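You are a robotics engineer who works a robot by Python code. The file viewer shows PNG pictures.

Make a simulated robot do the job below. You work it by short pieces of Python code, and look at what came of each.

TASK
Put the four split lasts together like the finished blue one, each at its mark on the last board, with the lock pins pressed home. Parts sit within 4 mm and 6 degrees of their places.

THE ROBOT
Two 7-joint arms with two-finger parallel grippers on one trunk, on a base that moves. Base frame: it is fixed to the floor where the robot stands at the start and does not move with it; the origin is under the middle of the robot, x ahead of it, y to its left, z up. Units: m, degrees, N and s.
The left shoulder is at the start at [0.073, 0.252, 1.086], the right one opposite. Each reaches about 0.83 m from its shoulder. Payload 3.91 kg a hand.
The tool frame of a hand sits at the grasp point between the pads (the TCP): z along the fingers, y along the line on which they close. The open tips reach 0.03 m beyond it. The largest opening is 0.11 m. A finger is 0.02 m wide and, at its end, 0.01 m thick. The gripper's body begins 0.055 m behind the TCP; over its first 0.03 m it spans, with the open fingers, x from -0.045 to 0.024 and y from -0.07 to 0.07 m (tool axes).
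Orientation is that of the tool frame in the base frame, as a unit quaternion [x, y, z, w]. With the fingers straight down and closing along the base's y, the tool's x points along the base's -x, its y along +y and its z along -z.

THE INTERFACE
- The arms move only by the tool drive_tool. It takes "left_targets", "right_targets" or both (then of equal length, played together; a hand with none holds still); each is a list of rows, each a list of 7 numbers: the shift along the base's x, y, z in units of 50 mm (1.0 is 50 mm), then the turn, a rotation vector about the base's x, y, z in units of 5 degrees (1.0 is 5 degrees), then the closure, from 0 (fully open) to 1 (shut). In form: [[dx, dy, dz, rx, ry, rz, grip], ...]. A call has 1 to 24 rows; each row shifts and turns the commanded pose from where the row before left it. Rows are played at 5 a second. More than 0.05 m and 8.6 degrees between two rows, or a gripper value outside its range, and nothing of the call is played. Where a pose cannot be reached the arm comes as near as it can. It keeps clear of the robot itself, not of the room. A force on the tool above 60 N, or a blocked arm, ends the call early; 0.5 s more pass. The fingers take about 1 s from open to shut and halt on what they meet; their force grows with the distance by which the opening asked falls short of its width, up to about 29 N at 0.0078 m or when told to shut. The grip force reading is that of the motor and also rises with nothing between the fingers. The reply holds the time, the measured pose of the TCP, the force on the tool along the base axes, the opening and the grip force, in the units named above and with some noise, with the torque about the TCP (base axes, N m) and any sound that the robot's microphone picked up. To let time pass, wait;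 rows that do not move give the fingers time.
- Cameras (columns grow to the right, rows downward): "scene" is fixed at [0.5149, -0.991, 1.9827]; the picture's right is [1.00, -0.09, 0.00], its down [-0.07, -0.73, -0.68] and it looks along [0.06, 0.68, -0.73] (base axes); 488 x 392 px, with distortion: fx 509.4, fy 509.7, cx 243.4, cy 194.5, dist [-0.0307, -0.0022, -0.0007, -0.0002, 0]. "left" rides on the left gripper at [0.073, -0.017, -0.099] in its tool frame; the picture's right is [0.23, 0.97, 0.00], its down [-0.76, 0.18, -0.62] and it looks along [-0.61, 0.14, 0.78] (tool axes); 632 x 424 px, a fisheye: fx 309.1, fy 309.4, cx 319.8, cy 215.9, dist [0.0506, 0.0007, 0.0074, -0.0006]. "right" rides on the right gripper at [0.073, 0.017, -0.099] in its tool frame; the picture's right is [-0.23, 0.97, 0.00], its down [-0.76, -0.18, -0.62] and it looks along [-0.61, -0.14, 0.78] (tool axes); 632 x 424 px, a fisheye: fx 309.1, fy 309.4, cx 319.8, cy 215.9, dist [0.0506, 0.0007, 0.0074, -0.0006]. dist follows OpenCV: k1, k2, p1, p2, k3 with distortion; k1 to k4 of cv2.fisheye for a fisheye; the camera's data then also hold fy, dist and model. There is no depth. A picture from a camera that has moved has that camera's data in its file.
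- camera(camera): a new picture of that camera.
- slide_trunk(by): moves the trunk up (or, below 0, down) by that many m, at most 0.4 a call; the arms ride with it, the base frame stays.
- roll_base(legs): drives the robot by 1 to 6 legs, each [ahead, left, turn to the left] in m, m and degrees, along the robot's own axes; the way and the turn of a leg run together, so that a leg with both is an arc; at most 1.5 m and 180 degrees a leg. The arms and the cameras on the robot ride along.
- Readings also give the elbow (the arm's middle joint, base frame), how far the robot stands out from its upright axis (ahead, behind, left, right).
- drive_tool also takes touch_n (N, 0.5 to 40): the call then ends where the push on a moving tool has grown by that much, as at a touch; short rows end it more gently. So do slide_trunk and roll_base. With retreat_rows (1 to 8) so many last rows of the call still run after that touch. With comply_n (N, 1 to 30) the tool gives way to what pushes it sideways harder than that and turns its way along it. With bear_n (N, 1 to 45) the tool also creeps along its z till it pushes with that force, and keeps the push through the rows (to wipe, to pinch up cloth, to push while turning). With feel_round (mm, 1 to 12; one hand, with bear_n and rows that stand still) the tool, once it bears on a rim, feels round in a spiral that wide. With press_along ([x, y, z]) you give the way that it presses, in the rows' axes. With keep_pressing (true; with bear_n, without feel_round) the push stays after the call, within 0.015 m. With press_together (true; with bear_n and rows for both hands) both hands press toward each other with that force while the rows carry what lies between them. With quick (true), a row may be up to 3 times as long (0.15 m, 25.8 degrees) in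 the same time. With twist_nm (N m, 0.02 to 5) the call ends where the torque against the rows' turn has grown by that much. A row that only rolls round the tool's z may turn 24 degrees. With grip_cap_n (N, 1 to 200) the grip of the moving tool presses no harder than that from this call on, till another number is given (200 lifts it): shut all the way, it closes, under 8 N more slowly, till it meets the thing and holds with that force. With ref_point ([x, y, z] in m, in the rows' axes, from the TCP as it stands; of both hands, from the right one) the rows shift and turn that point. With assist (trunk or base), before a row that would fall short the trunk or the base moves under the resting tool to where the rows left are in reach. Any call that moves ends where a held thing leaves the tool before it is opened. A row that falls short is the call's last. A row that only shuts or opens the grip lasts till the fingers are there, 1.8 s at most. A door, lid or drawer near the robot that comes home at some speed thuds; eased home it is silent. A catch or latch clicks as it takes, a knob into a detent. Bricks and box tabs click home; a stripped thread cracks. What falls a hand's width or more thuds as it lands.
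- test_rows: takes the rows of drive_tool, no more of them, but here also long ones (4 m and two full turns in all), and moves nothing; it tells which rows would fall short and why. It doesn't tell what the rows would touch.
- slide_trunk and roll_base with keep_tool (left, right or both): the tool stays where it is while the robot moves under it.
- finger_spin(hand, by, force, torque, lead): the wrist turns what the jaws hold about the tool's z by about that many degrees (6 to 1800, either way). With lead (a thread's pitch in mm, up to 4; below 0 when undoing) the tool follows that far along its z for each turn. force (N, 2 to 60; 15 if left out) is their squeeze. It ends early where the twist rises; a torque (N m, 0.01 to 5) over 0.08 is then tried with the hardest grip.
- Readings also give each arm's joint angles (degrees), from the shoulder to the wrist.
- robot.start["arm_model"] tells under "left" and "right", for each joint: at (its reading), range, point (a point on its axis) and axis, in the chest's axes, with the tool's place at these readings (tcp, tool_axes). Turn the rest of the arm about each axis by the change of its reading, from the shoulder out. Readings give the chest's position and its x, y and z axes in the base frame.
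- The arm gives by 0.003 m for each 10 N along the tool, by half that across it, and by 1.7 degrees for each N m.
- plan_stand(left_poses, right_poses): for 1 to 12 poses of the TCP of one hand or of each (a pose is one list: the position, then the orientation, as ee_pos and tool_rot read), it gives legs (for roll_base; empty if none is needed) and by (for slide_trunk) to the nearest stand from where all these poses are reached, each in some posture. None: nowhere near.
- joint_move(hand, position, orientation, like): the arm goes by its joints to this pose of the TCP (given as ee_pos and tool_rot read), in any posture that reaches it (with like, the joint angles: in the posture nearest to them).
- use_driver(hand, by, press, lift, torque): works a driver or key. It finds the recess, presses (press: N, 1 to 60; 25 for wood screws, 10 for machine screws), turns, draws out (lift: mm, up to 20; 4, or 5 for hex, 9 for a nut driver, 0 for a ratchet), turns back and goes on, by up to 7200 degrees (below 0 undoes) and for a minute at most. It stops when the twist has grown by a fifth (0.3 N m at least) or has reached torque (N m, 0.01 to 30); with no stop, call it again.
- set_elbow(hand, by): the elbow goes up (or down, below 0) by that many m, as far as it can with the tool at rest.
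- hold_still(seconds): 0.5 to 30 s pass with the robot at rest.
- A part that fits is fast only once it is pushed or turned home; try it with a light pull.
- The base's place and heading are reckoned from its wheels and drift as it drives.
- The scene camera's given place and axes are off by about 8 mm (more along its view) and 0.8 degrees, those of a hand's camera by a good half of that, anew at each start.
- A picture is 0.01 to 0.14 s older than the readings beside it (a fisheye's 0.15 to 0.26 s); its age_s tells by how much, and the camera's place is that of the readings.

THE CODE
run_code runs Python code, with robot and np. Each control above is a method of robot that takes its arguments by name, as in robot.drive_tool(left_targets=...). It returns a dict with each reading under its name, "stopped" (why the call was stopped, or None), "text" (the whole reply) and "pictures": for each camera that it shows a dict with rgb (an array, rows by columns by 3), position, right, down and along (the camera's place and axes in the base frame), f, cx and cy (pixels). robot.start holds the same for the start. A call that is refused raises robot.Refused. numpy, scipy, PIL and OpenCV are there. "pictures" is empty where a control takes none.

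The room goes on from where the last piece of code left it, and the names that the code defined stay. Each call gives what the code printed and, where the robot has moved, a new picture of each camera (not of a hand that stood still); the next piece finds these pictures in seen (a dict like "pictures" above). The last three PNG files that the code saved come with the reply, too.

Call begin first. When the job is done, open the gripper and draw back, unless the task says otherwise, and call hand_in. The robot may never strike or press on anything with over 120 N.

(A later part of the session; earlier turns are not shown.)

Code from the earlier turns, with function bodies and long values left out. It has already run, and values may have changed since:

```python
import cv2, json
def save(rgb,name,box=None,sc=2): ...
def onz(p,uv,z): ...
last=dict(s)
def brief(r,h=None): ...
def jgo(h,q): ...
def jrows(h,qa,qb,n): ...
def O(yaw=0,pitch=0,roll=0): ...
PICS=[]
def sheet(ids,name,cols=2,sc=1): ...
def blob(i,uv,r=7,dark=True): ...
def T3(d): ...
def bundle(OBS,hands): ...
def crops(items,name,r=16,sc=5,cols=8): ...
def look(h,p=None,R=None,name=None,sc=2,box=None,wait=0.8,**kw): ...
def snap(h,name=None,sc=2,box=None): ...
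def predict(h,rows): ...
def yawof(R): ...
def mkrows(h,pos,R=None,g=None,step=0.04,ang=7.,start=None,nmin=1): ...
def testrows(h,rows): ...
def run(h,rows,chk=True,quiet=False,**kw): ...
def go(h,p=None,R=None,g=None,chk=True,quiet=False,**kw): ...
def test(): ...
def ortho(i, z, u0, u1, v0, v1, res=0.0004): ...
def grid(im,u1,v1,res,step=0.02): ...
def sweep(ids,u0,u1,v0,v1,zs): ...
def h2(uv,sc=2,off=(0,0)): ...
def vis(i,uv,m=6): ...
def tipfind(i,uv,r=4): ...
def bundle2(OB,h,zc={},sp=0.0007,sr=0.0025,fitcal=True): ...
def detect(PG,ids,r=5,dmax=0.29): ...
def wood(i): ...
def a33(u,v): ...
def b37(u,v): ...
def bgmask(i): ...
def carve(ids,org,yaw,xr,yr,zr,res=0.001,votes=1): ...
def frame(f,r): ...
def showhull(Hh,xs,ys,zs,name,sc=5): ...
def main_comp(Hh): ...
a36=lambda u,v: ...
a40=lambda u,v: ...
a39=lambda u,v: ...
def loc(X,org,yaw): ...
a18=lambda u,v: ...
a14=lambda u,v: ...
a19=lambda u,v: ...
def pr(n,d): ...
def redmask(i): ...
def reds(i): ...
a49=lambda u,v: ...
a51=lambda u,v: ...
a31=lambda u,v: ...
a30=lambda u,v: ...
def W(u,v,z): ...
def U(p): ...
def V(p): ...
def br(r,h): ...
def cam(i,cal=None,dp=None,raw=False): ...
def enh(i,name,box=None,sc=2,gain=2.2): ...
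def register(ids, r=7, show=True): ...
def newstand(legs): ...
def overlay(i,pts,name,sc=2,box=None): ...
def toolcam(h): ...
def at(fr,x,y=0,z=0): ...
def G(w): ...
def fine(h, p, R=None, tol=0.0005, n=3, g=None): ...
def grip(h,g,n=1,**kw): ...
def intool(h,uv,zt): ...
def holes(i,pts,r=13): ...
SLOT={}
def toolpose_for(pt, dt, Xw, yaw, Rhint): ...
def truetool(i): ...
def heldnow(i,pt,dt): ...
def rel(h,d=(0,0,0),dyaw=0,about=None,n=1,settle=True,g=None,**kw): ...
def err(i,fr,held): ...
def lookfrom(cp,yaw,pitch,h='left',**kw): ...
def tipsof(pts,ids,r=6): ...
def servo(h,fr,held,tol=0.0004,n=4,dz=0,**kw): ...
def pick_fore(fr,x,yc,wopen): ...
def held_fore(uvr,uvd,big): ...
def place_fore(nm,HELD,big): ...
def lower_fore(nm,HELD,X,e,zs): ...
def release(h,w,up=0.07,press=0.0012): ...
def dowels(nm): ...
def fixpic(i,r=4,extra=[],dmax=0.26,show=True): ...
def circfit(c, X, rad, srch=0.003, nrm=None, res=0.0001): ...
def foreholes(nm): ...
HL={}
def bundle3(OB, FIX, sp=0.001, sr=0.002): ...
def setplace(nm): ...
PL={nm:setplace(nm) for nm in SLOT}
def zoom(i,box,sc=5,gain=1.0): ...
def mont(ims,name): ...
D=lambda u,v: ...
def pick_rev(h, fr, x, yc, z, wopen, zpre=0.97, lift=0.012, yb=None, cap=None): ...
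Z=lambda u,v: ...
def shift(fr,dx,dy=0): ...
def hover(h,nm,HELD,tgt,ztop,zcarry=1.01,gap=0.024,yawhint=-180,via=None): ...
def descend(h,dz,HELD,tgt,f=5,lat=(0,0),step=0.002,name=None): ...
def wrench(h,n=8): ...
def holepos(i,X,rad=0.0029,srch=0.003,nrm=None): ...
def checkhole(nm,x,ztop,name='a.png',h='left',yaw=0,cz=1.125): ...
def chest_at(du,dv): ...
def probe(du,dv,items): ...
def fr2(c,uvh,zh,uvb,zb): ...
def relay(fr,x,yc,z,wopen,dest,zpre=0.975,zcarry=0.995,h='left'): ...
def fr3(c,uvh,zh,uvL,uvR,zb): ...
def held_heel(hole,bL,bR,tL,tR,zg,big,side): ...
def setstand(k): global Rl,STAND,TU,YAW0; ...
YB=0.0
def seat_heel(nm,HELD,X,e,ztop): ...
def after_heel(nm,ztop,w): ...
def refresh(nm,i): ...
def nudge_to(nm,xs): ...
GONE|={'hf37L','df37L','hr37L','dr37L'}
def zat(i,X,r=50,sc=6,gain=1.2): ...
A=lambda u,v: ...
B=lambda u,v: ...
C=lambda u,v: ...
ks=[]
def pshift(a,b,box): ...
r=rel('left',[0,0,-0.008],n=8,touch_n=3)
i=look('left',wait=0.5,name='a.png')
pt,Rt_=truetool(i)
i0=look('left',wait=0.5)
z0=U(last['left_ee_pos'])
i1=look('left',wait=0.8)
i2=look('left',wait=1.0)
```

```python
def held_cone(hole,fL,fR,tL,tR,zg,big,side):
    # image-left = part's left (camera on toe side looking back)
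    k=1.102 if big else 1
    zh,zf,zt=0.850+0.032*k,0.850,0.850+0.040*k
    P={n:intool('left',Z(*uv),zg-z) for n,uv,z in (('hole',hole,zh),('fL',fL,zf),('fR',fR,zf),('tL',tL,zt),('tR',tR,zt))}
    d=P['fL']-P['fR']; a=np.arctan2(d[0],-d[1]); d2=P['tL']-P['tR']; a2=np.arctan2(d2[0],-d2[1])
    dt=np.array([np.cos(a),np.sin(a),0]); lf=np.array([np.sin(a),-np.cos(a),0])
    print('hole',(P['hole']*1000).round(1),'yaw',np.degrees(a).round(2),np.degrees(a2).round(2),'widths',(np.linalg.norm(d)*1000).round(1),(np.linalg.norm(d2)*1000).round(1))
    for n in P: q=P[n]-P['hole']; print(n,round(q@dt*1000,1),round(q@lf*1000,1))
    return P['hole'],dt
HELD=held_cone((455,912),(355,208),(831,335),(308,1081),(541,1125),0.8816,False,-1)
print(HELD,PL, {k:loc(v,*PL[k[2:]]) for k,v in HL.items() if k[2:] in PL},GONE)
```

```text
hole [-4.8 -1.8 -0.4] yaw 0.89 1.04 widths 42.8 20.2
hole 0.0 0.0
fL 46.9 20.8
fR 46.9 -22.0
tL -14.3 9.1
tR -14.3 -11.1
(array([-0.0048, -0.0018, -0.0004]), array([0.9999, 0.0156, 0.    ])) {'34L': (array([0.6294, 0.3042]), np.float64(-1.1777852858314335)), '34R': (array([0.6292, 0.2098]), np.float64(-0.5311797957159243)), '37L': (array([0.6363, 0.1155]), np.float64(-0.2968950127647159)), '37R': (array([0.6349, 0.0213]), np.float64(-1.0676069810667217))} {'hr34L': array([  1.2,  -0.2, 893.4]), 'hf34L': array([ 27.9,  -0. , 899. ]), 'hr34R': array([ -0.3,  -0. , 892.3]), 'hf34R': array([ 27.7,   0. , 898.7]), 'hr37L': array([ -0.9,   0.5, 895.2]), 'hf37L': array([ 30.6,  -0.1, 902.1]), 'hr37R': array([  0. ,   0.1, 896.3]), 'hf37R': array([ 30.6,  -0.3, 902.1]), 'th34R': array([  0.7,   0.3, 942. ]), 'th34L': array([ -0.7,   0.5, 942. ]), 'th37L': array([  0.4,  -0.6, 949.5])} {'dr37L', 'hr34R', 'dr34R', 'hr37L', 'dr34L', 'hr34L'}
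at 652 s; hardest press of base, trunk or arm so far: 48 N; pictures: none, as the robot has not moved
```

```python
nm='34L'; CT=(HL['hf'+nm][:2].copy(),PL[nm][1]); zs=0.8987+0.032
GONE.update({'hf'+nm,'df'+nm})
ic=len(PICS)-1
i,X,e,dy=hover('left',nm,HELD,shift(CT,0.004),zs,zcarry=1.02,gap=0.03,via=[((0.82,-0.02,1.02),O(0)),((0.72,0.15,1.02),O(-90))])
print(pshift(ic,i,(296,188,328,220)),last['left_gripper_width'])
```

```text
fix 183 n 5 dp mm [-1.2 -0.8 -1.2] deg [-0.02 -0.03 -0.11] res 0.18
err mm [-2.02  0.51] yaw 0.08 z 0.9803
err mm [0.96 0.51] yaw -0.06 z 0.9619
err mm [-0.77  0.12] yaw -0.01 z 0.9613
err mm [-0.84  0.06] yaw 0.05 z 0.9613
fix 186 n 5 dp mm [-2.6 -0.3 -0.4] deg [ 0.02 -0.02 -0.09] res 0.34
l uvz [0.6664 0.3012 0.9617] ypr [179.8   0.2  -0.3] F [-0.  -0.2 -0.6] T [ 0.02  0.   -0.01] w 0.048 gf 10.1 q [  94   89  -82  119   86  -83 -150] elb [0.384 0.429 1.187]
[-0.33 -0.17] 0.048
at 668 s; hardest press of base, trunk or arm so far: 48 N; pictures: scene, left, a.png
```

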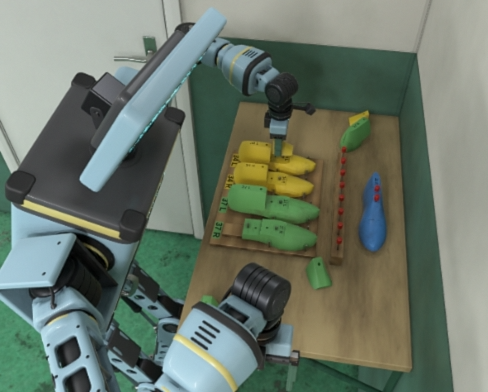

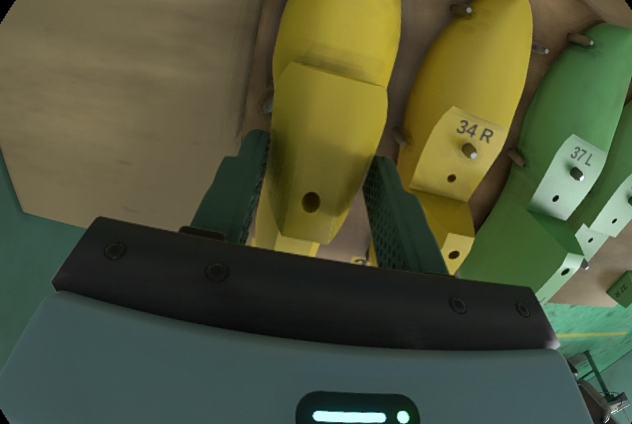

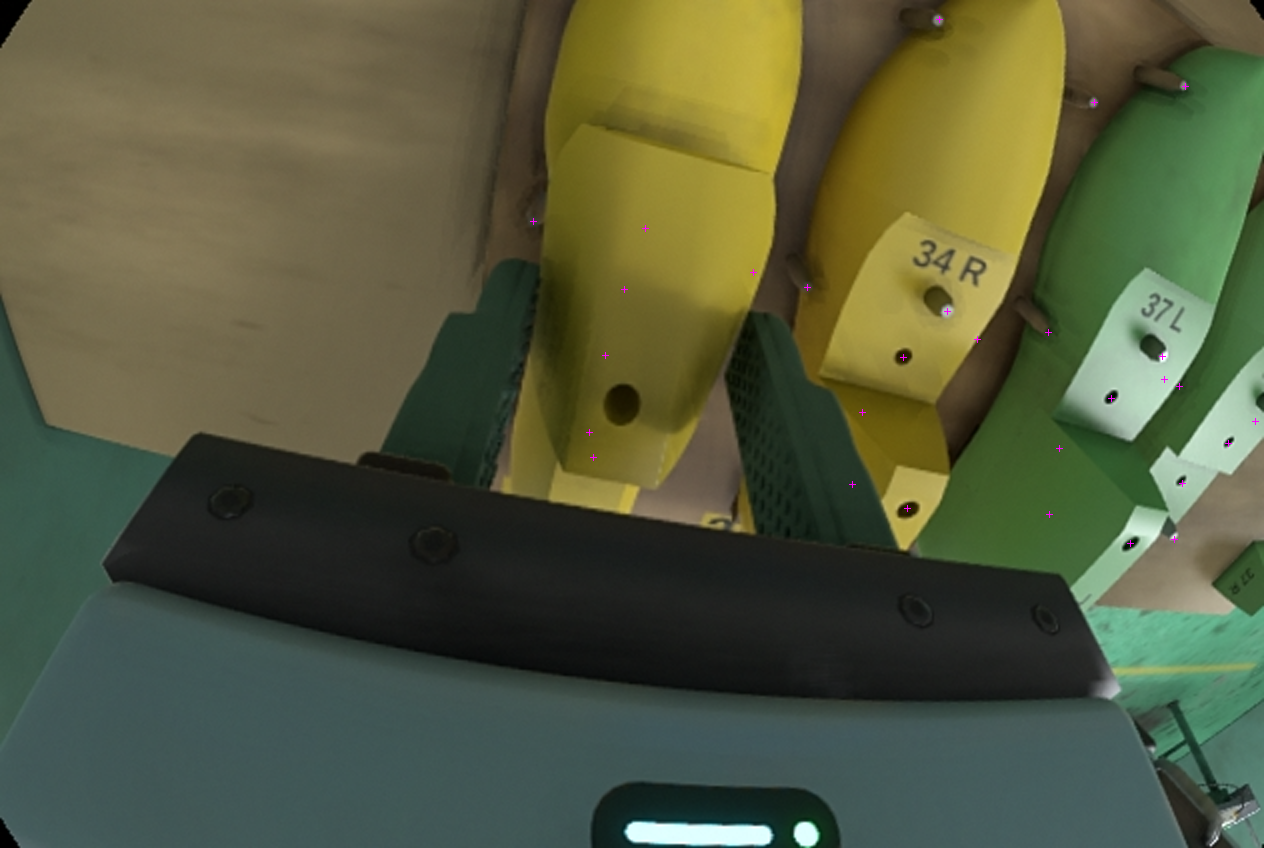

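```python
st,i,X,e=descend('left',X[2]-zs-0.012,HELD,CT,f=3,step=0.0015)
if not st:
    r=rel('left',[-(e[0]-0.0006),-e[1],0],n=4,touch_n=1.5)
    i=look('left',wait=0.5); fixpic(i); X,e,dy=err(i,CT,HELD); print(V(last['left_mean force']))
save(PICS[i]['rgb'],'a.png',(200,0,470,260),4)
```

```text
err mm [ 3.37 -0.59] yaw 0.0 z 0.9443
free F [ 0.3  0.2 -0.2] T [-0.01 -0.01  0.01] w 0.048
fix 188 n 9 dp mm [-0.5 -1.  -0.5] deg [ 0.02 -0.   -0.1 ] res 0.25
err mm [0.68 0.18] yaw 0.02 z 0.9438
[-0.1839 -0.0882 -0.83  ]
at 673 s; hardest press of base, trunk or arm so far: 48 N; pictures: scene, left, a.png
```

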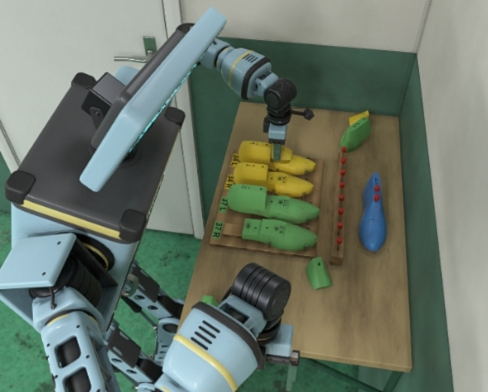

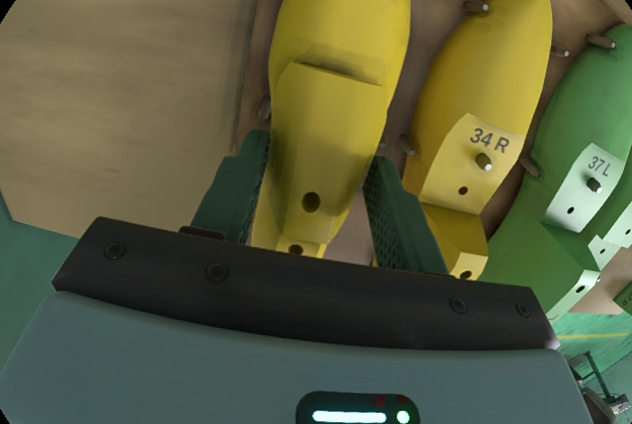

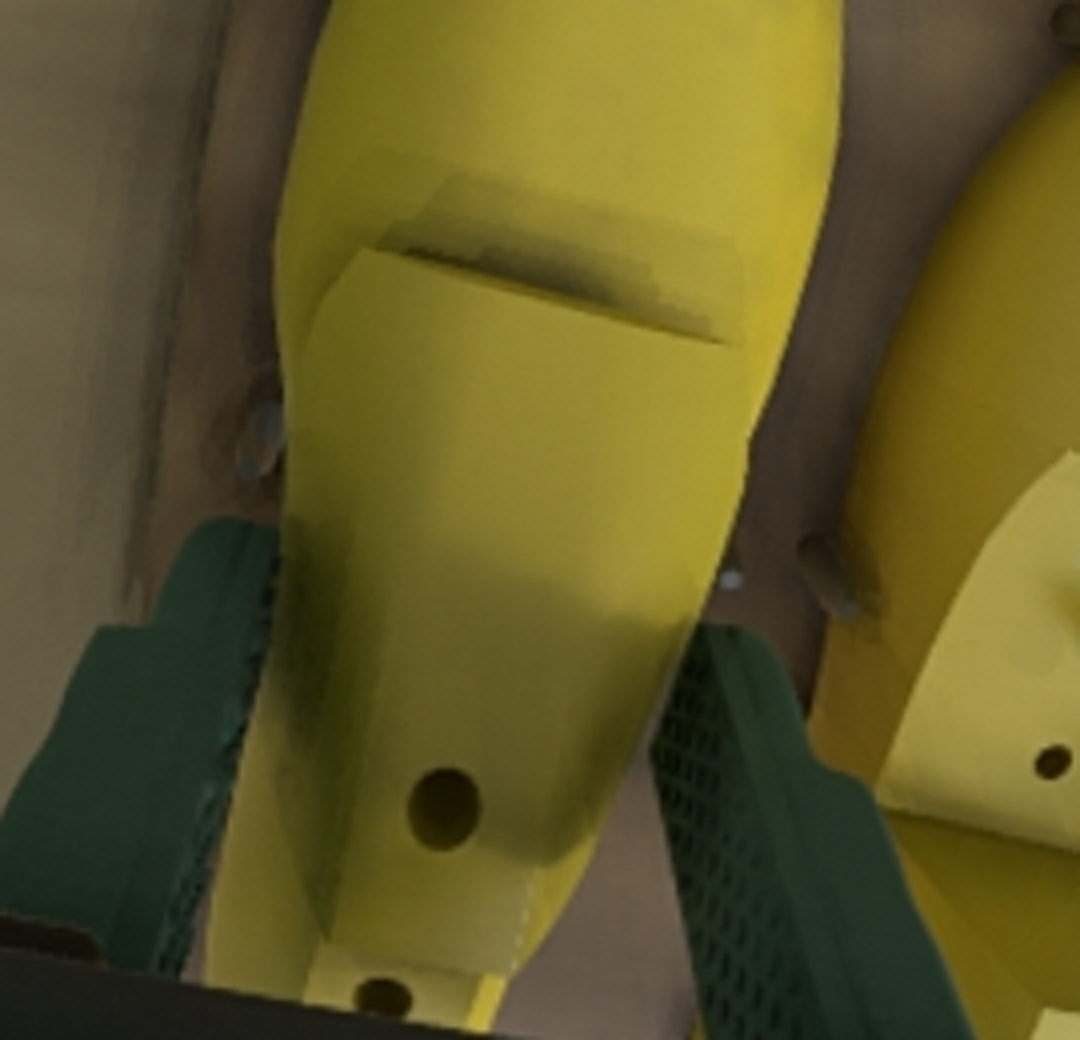

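```python
r=rel('left',[-0.0008,0,0],n=2,touch_n=1.5)
st,i,X,e=descend('left',X[2]-zs+0.003,HELD,CT,f=3,step=0.001,name='a.png'); print(X[2]-zs,pshift(ic,i,(296,188,328,220)))
```

```text
l uvz [0.6628 0.3012 0.9388] ypr [179.8   0.3  -0.3] F [ 0.2 -0.3  0.6] T [ 0.02 -0.   -0.02] w 0.048 gf 9.7 q [  92   89  -83  119   84  -80 -150] elb [0.386 0.429 1.186]
  >> stopped in row 7 (left hand): the force on the tool changed by as much as was asked; the commanded pose now lies on the row's line, as far along as the tool got
err mm [-0.05  0.09] yaw 0.0 z 0.9386
stopped F [ 0.3 -0.1 -0.2] T [-0.01  0.01  0.02] w 0.048
0.007904180887166934 [-0.39 -0.12]
at 677 s; hardest press of base, trunk or arm so far: 48 N; pictures: scene, left, a.png
```

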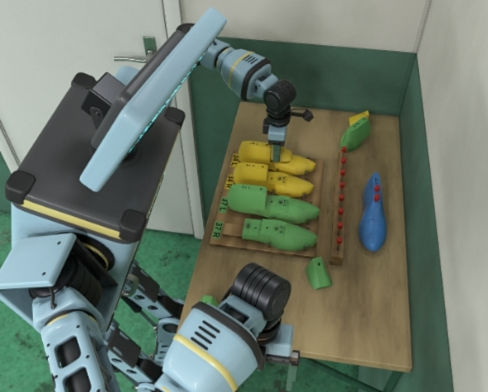

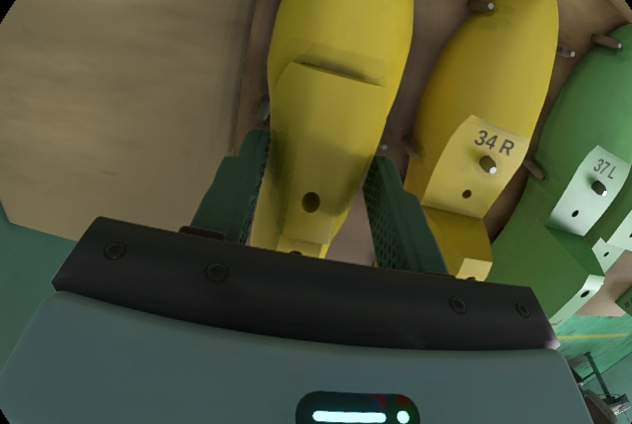

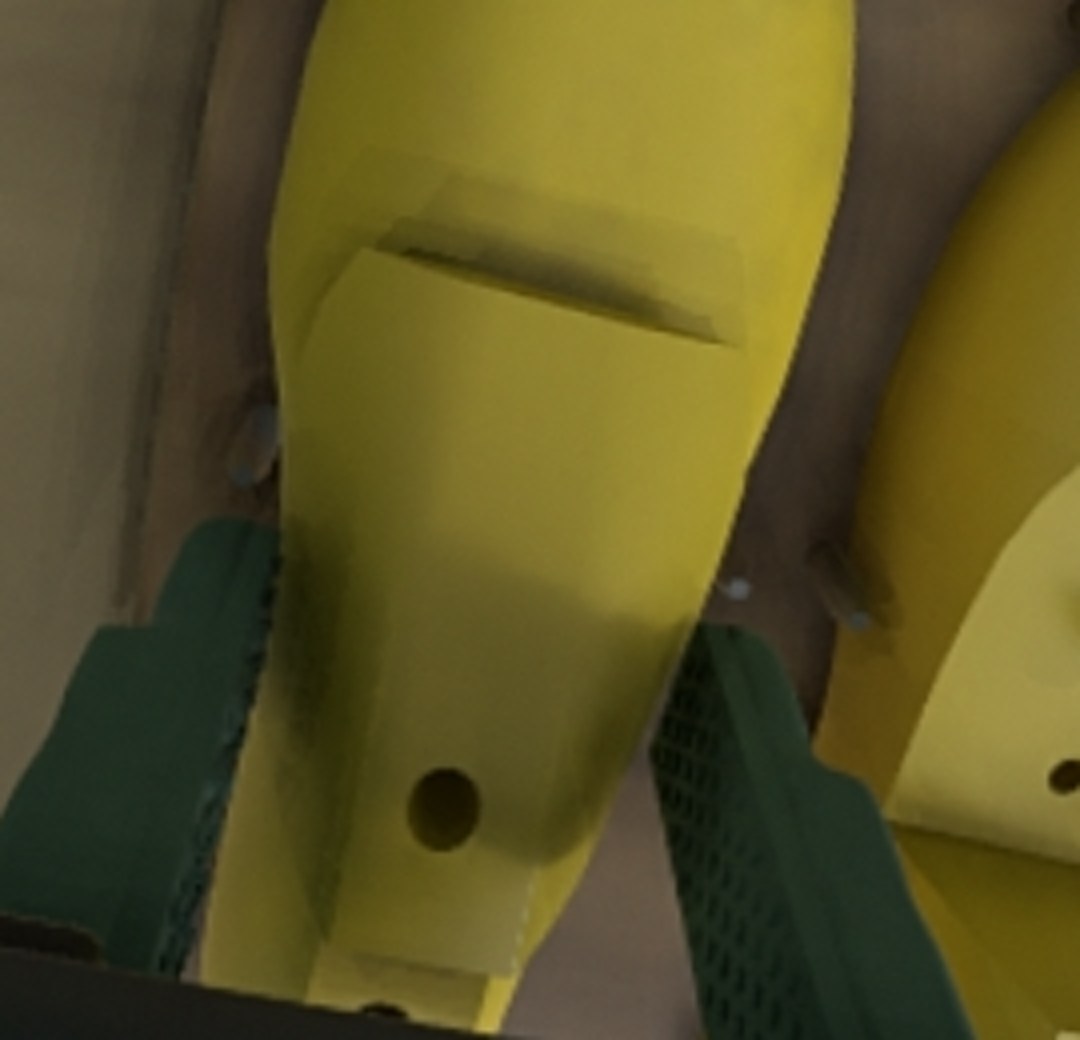

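```python
rel('left',[0,0,0.001]); r=rel('left',[-0.001,0,0],n=2,touch_n=1.5); print(V(last['left_contact_force']))
st,i,X,e=descend('left',0.012,HELD,CT,f=3,step=0.001,name='a.png'); print(X[2]-zs,pshift(ic,i,(296,188,328,220)))
```

```text
[-1.3319 -0.4428 -0.4   ]
l uvz [0.6601 0.3021 0.9355] ypr [179.8   0.3  -0.3] F [-0.4  0.2 -0.8] T [-0.02 -0.   -0.01] w 0.048 gf 10.1 q [  91   89  -83  119   83  -79 -150] elb [0.385 0.429 1.184]
  >> stopped in row 7 (left hand): the force on the tool changed by as much as was asked; the commanded pose now lies on the row's line, as far along as the tool got
err mm [-1.45  0.54] yaw -0.04 z 0.935
stopped F [ 0.1 -0.1 -0.6] T [-0.04  0.03  0.01] w 0.048
0.0043197844389842865 [-0.39 -0.11]
at 680 s; hardest press of base, trunk or arm so far: 48 N; pictures: scene, left, a.png
```

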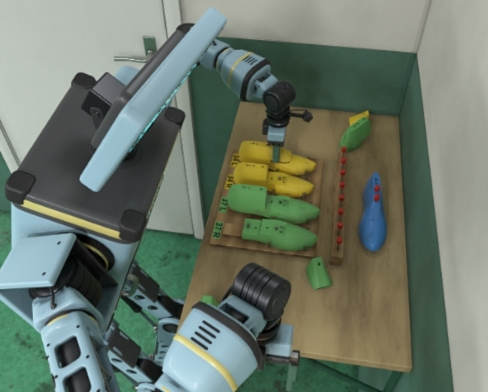

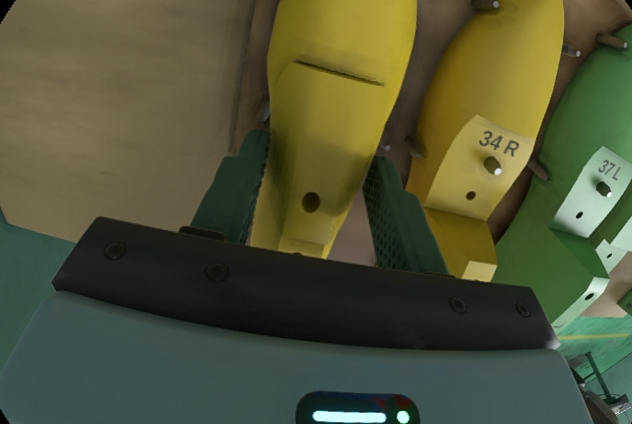

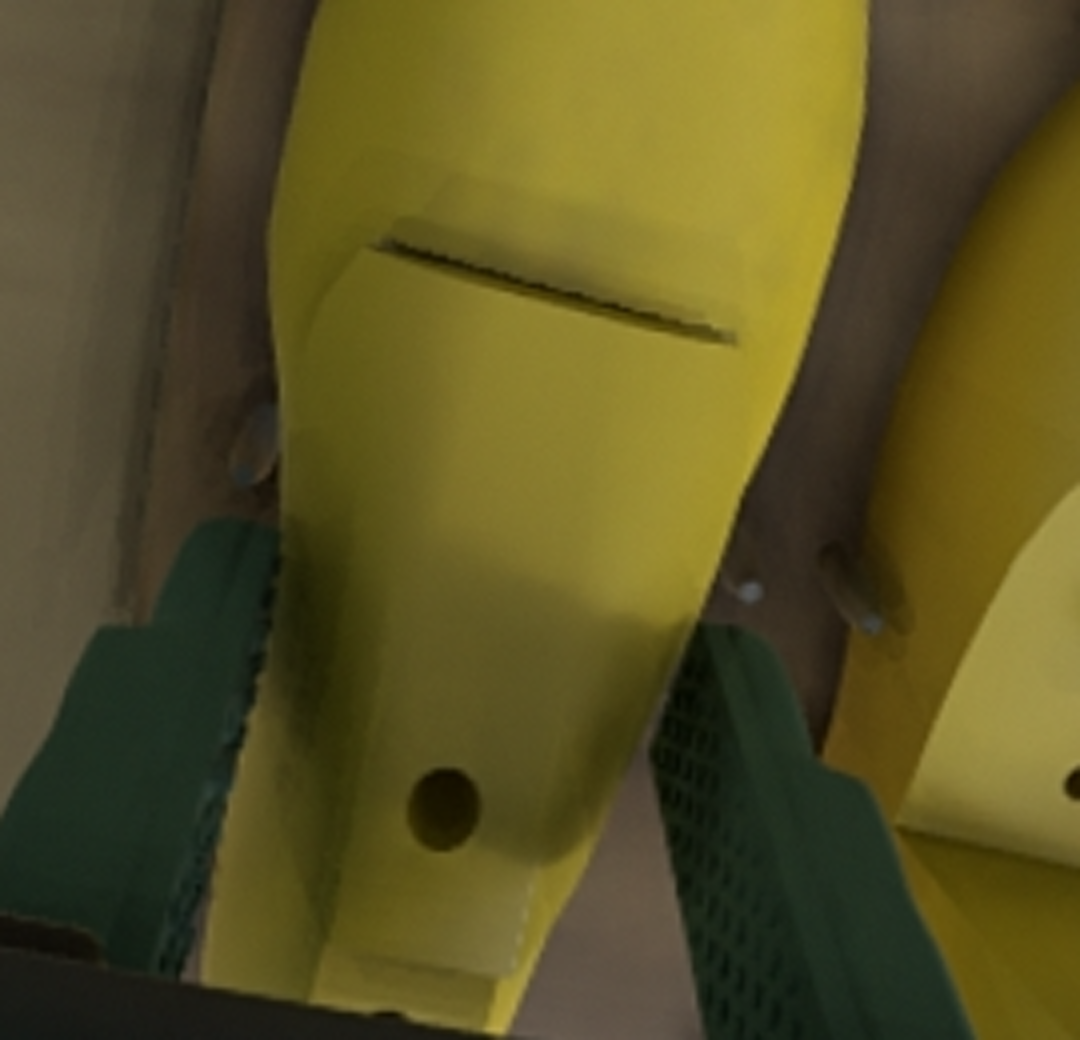

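```python
f0=V(last['left_mean force']); 
for k in range(3):
    rel('left',[0,0,-0.0007]); i=look('left',wait=0.8); fixpic(i,show=False); X,e,dy=err(i,CT,HELD)
    print('F',(V(last['left_mean force'])-f0).round(2),'T',V(last['left_torque']).round(3),X[2]-zs,pshift(ic,i,(296,188,328,220)))
    if V(last['left_mean force'])[2]>4: break
save(PICS[i]['rgb'],'a.png',(200,0,470,260),4)
```

```text
err mm [-1.48  0.49] yaw -0.03 z 0.935
F [0.05 0.37 0.15] T [-0.017 -0.015  0.02 ] 0.004261074995257075 [-0.34 -0.18]
err mm [-1.55  0.35] yaw -0.04 z 0.9341
F [ 0.17 -0.02  0.27] T [ 0.029 -0.034  0.   ] 0.003391799731192746 [-0.35 -0.18]
err mm [-1.5   0.28] yaw 0.0 z 0.9329
F [-0.06 -0.19  0.26] T [-0.017  0.027  0.02 ] 0.0021796454259984666 [-0.36 -0.19]
at 684 s; hardest press of base, trunk or arm so far: 48 N; pictures: scene, a.png
```

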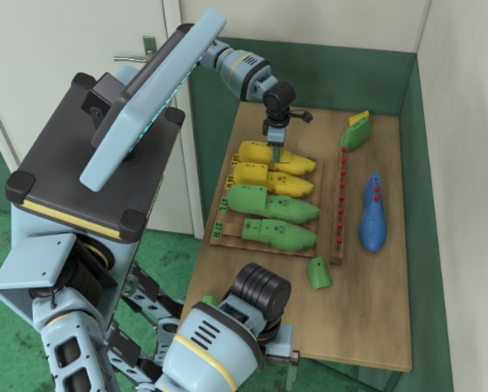

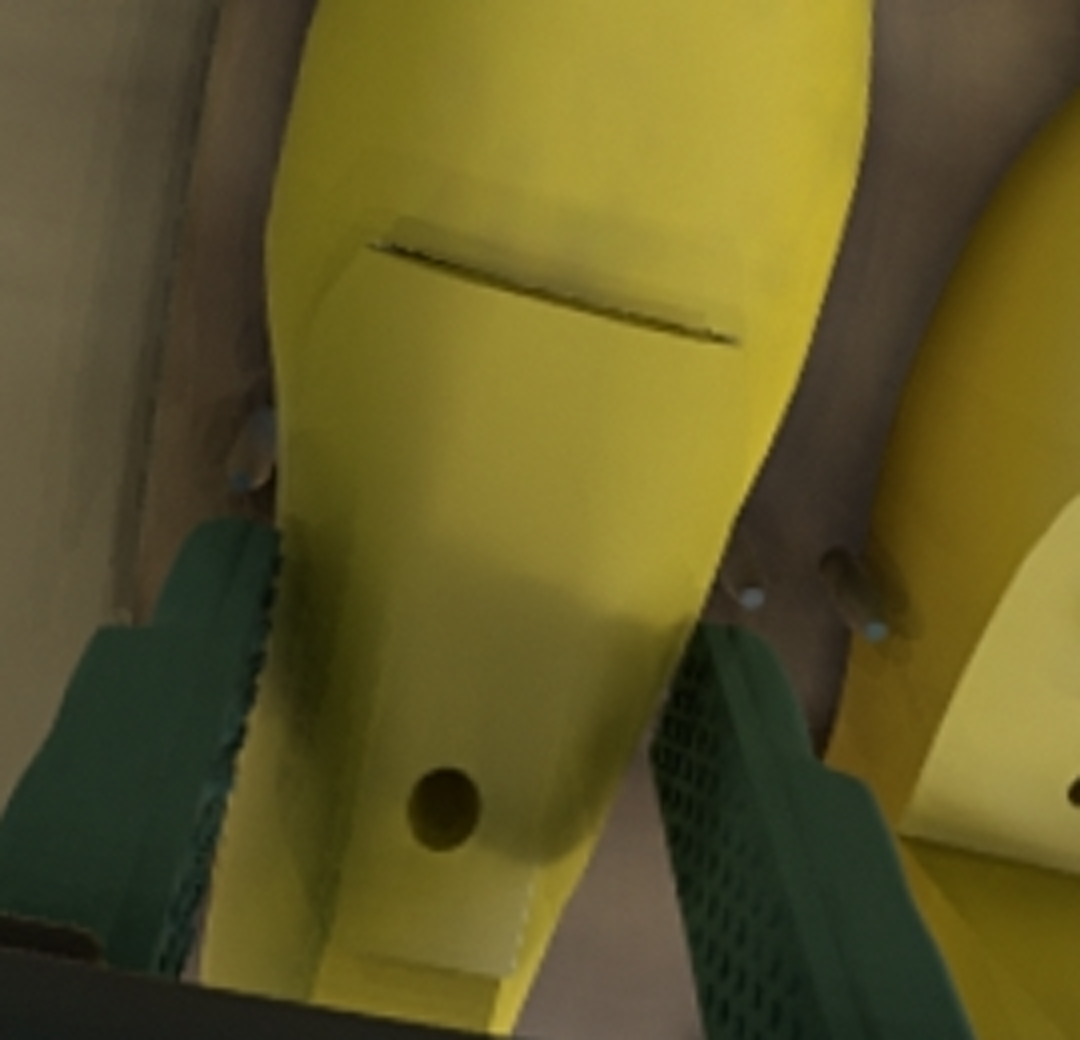

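```python
def sink(HELD,tgt,zs,n=6,dz=0.0008,fmax=3.0):
    for k in range(n):
        rel('left',[0,0,-dz]); i=look('left',wait=0.6); fixpic(i,show=False); X,e,dy=err(i,tgt,HELD)
        F=V(last['left_mean force']); print('  F',F.round(2),'T',V(last['left_torque']).round(3),'above seat',round((X[2]-zs)*1000,1))
        if F[2]>fmax: break
    save(PICS[i]['rgb'],'a.png',(200,0,470,260),4); return i,X,e
i,X,e=sink(HELD,CT,zs)
```

```text
err mm [-1.02  0.21] yaw 0.05 z 0.9324
  F [-1.61 -0.45 -0.3 ] T [0. 0. 0.] above seat 1.7
err mm [-0.92  0.52] yaw 0.04 z 0.9319
  F [-0.28  0.37 -0.77] T [-0.019 -0.005 -0.02 ] above seat 1.2
err mm [-1.81  0.34] yaw 0.01 z 0.9317
  F [-0.08  0.11 -0.3 ] T [ 0.034  0.029 -0.05 ] above seat 1.0
err mm [-2.26  0.05] yaw 0.16 z 0.9301
  F [-0.35  0.14 -0.49] T [-0.002 -0.032 -0.02 ] above seat -0.6
err mm [-0.9   0.47] yaw 0.04 z 0.929
  F [ 0.05 -0.12 -0.34] T [ 0.007  0.012 -0.01 ] above seat -1.7
err mm [-0.89  0.5 ] yaw 0.04 z 0.9291
  F [-0.16 -0.28 -0.24] T [ 0.022 -0.005  0.01 ] above seat -1.6
at 691 s; hardest press of base, trunk or arm so far: 48 N; pictures: scene, left, a.png
```

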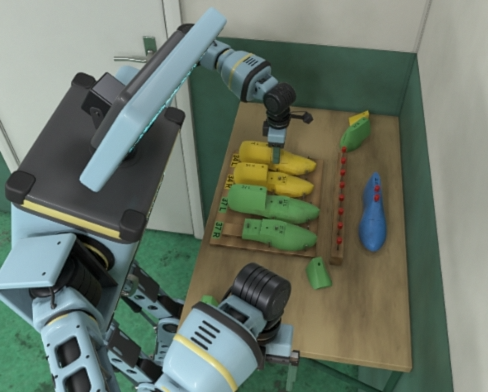

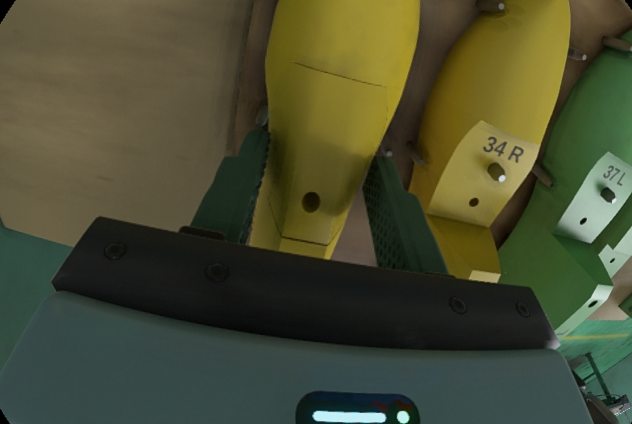

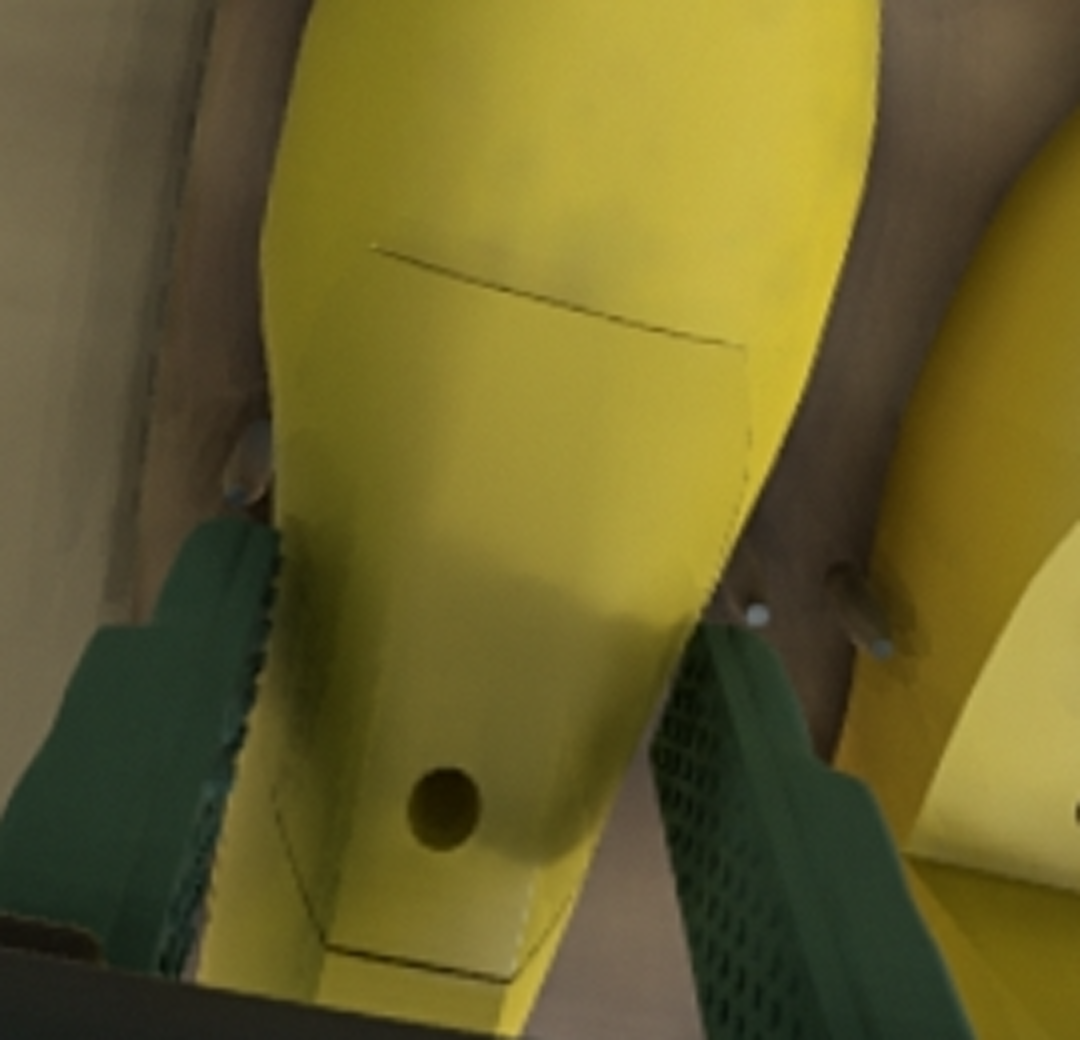

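```python
i,X,e=sink(HELD,CT,zs,n=4,dz=0.0006,fmax=2.0)
```

```text
err mm [-1.3  -0.12] yaw 0.13 z 0.9278
  F [-0.33  0.02  0.17] T [ 0.046 -0.019  0.01 ] above seat -2.9
err mm [-2.07 -0.22] yaw 0.2 z 0.9276
  F [0.97 0.05 2.87] T [-0.056 -0.025  0.01 ] above seat -3.1
at 693 s; hardest press of base, trunk or arm so far: 48 N; pictures: scene, a.png
```

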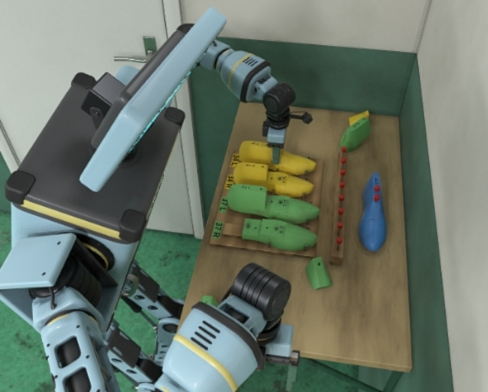

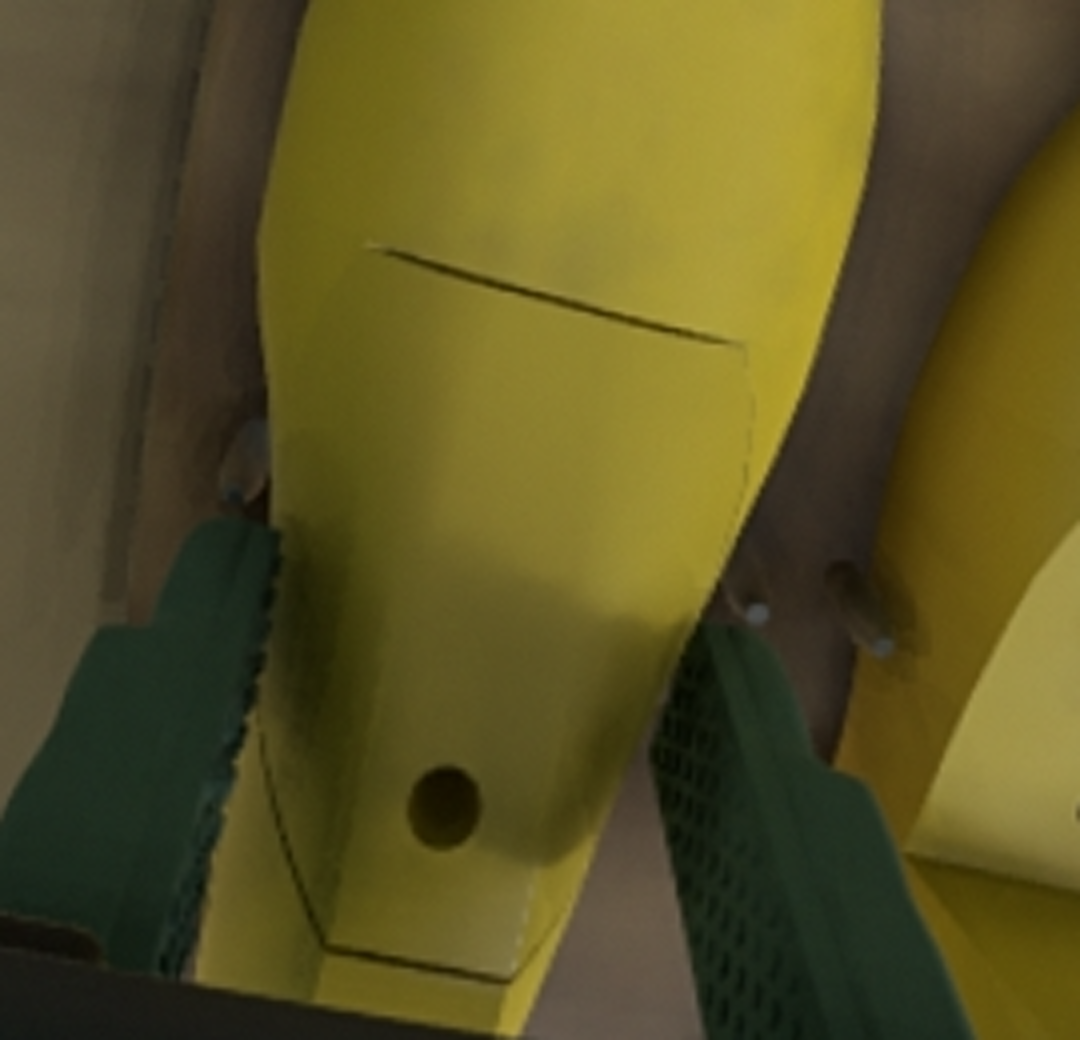

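```python
release('left',0.066,up=0.08,press=0)
p=U(last['left_ee_pos']); go('left',(0.68,p[1],1.045),O(-90,0),g=G(0.09),quiet=True)
i=checkhole('34L',0.0278,0.9307)
```

```text
grip w 0.0661 f 0.0 F [-0.4  0.6  1.2]
fix 202 n 6 dp mm [-0.7  0.3 -0.7] deg [ 0.02  0.01 -0.04] res 0.29
top hole [ 29.    1.2 930.7] 0.31 0.0031959999999999996 cam [  26.6    0.4 1124.2]
at 703 s; hardest press of base, trunk or arm so far: 48 N; pictures: scene, left, a.png
```

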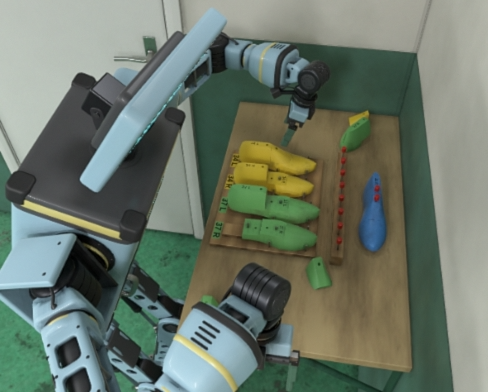

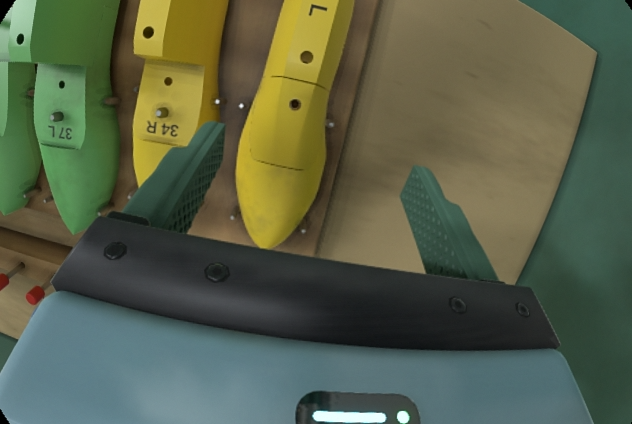

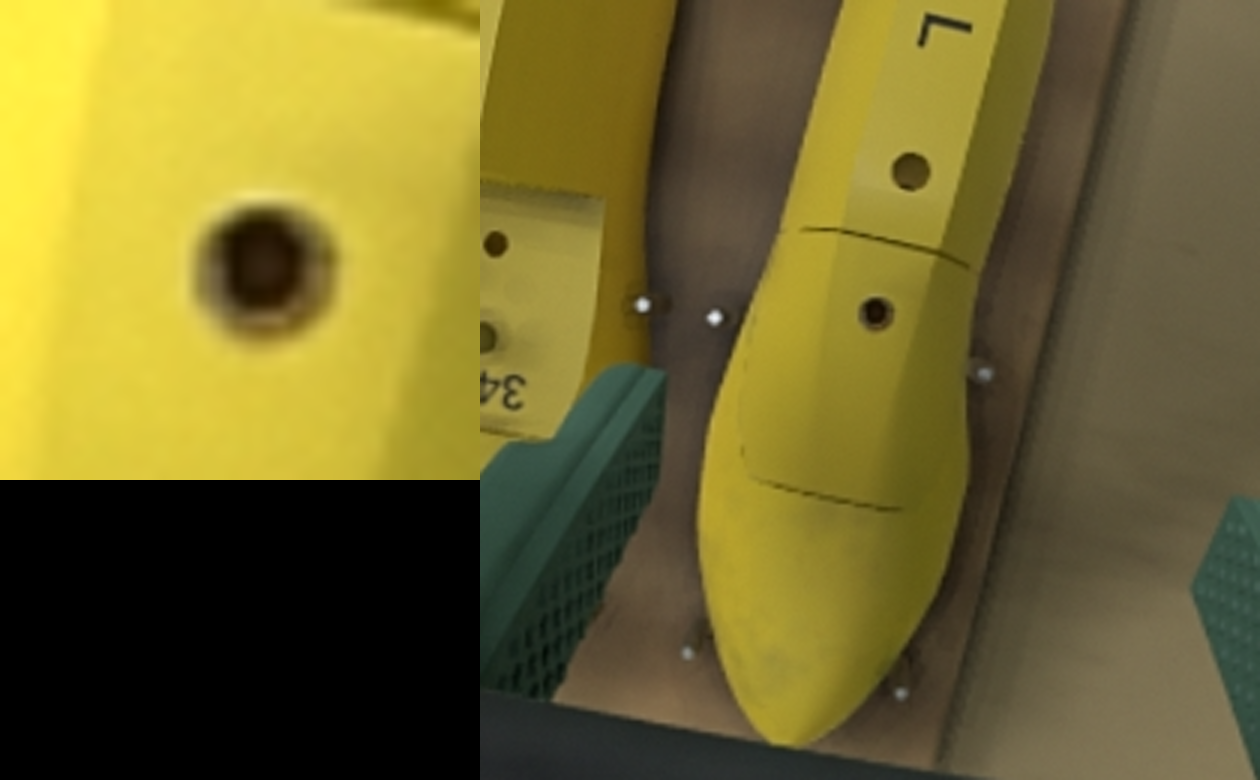

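```python
HL['tc34L']=holepos(i,at(PL['34L'],0.0278,0,0.9307),0.0032)[0]
t=holepos(i,HL['th34L'],0.0033); print(loc(t[0],*PL['34L']),t[1:],loc(t[0],*SLOT['34L']),loc(HL['tc34L'],*SLOT['34L'])); HL['th34L']=t[0]
cB=(np.array([0.8134,-0.0695]),-63.)
go('left',(0.76,0.05,1.05),O(-40),quiet=True)
i=look('left',at(cB,0.005,0,0.96),O(cB[1]),name='a.png',g=G(0.075)); fixpic(i); br(last,'left'); print(YB)
```

```text
[  0.8   0.9 942. ] (0.3688589930534363, np.float64(0.0034980000000000002)) [  0.7   1.6 942. ] [ 28.5   0.4 930.7]
fixpic: too few 0
l uvz [ 0.8181 -0.0753  0.9618] ypr [-62.8  -0.2   0.1] F [0.3 0.1 1.2] T [-0.03 -0.03 -0.01] w 0.075 gf 0.2 q [ 99  22 -82  89  79 -94   3] elb [0.664 0.193 1.137]
0.0
at 707 s; hardest press of base, trunk or arm so far: 48 N; pictures: scene, left, a.png
```

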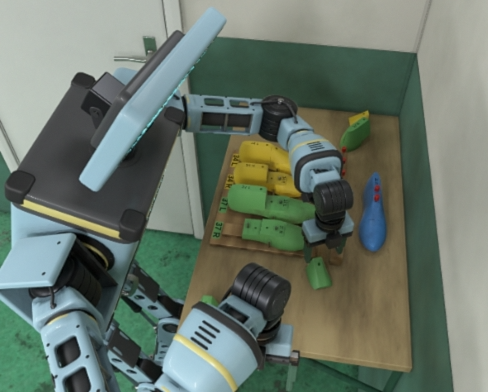

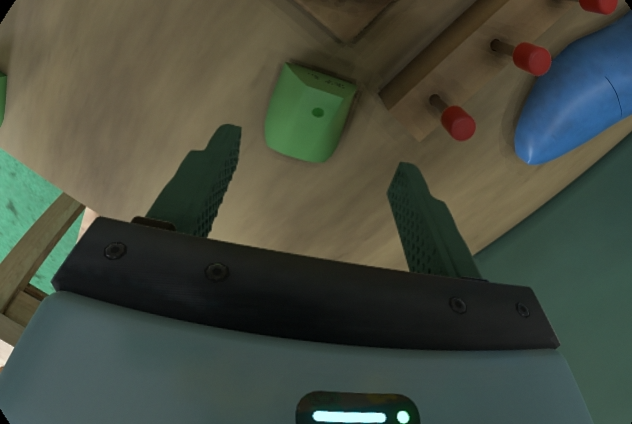

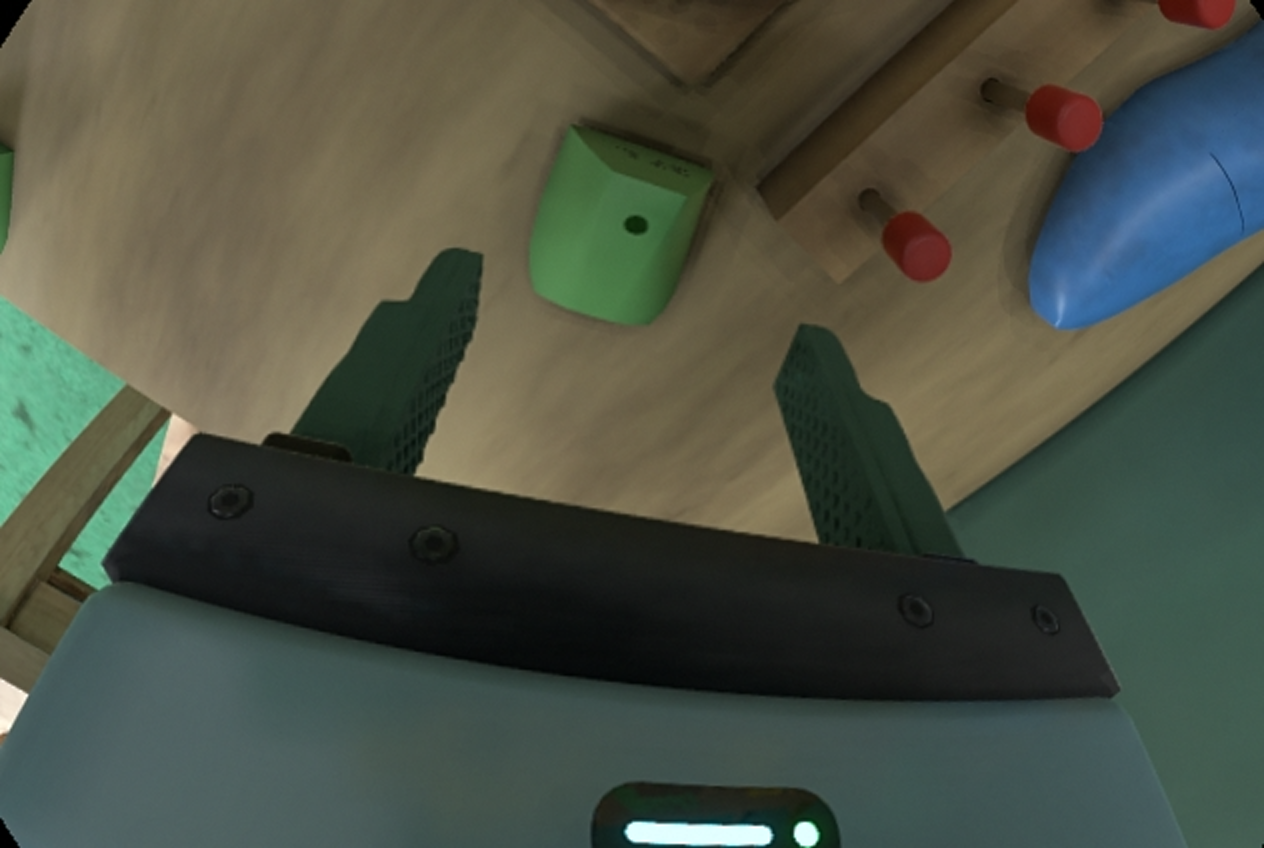

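```python
c=cam(i); cB=fr3(c,(636,225),0.8853,(713,175),(572,125),0.850)
for n,uv,z in (('rack bottom corner',(757,186),0.85),('rack top',(779,218),0.893),('rack top2',(841,281),0.893),('board corner',(697,85),0.862),('pin head',(925,252),0.935)):
    X=onz(c,h2(uv),z)[0]; print(n,X,loc(X,*cB))
save(PICS[i]['rgb'],'a.png',(240,30,440,190),6)
```

```text
(array([ 0.8144, -0.0698]), np.float64(-69.496205991658)) [-15.3  23.1 850. ] [-15.3 -28.5 850. ]
rack bottom corner [ 0.8451 -0.0397  0.85  ] [-17.5  39.3 850. ]
rack top [ 0.8423 -0.0383  0.893 ] [-19.8  37.1 893. ]
rack top2 [ 0.872  -0.0387  0.893 ] [ -9.   64.8 893. ]
board corner [ 0.8033 -0.0276  0.862 ] [-43.5   4.3 862. ]
pin head [ 0.857  -0.0147  0.935 ] [-36.7  59.2 935. ]
at 707 s; hardest press of base, trunk or arm so far: 48 N; pictures: a.png
```

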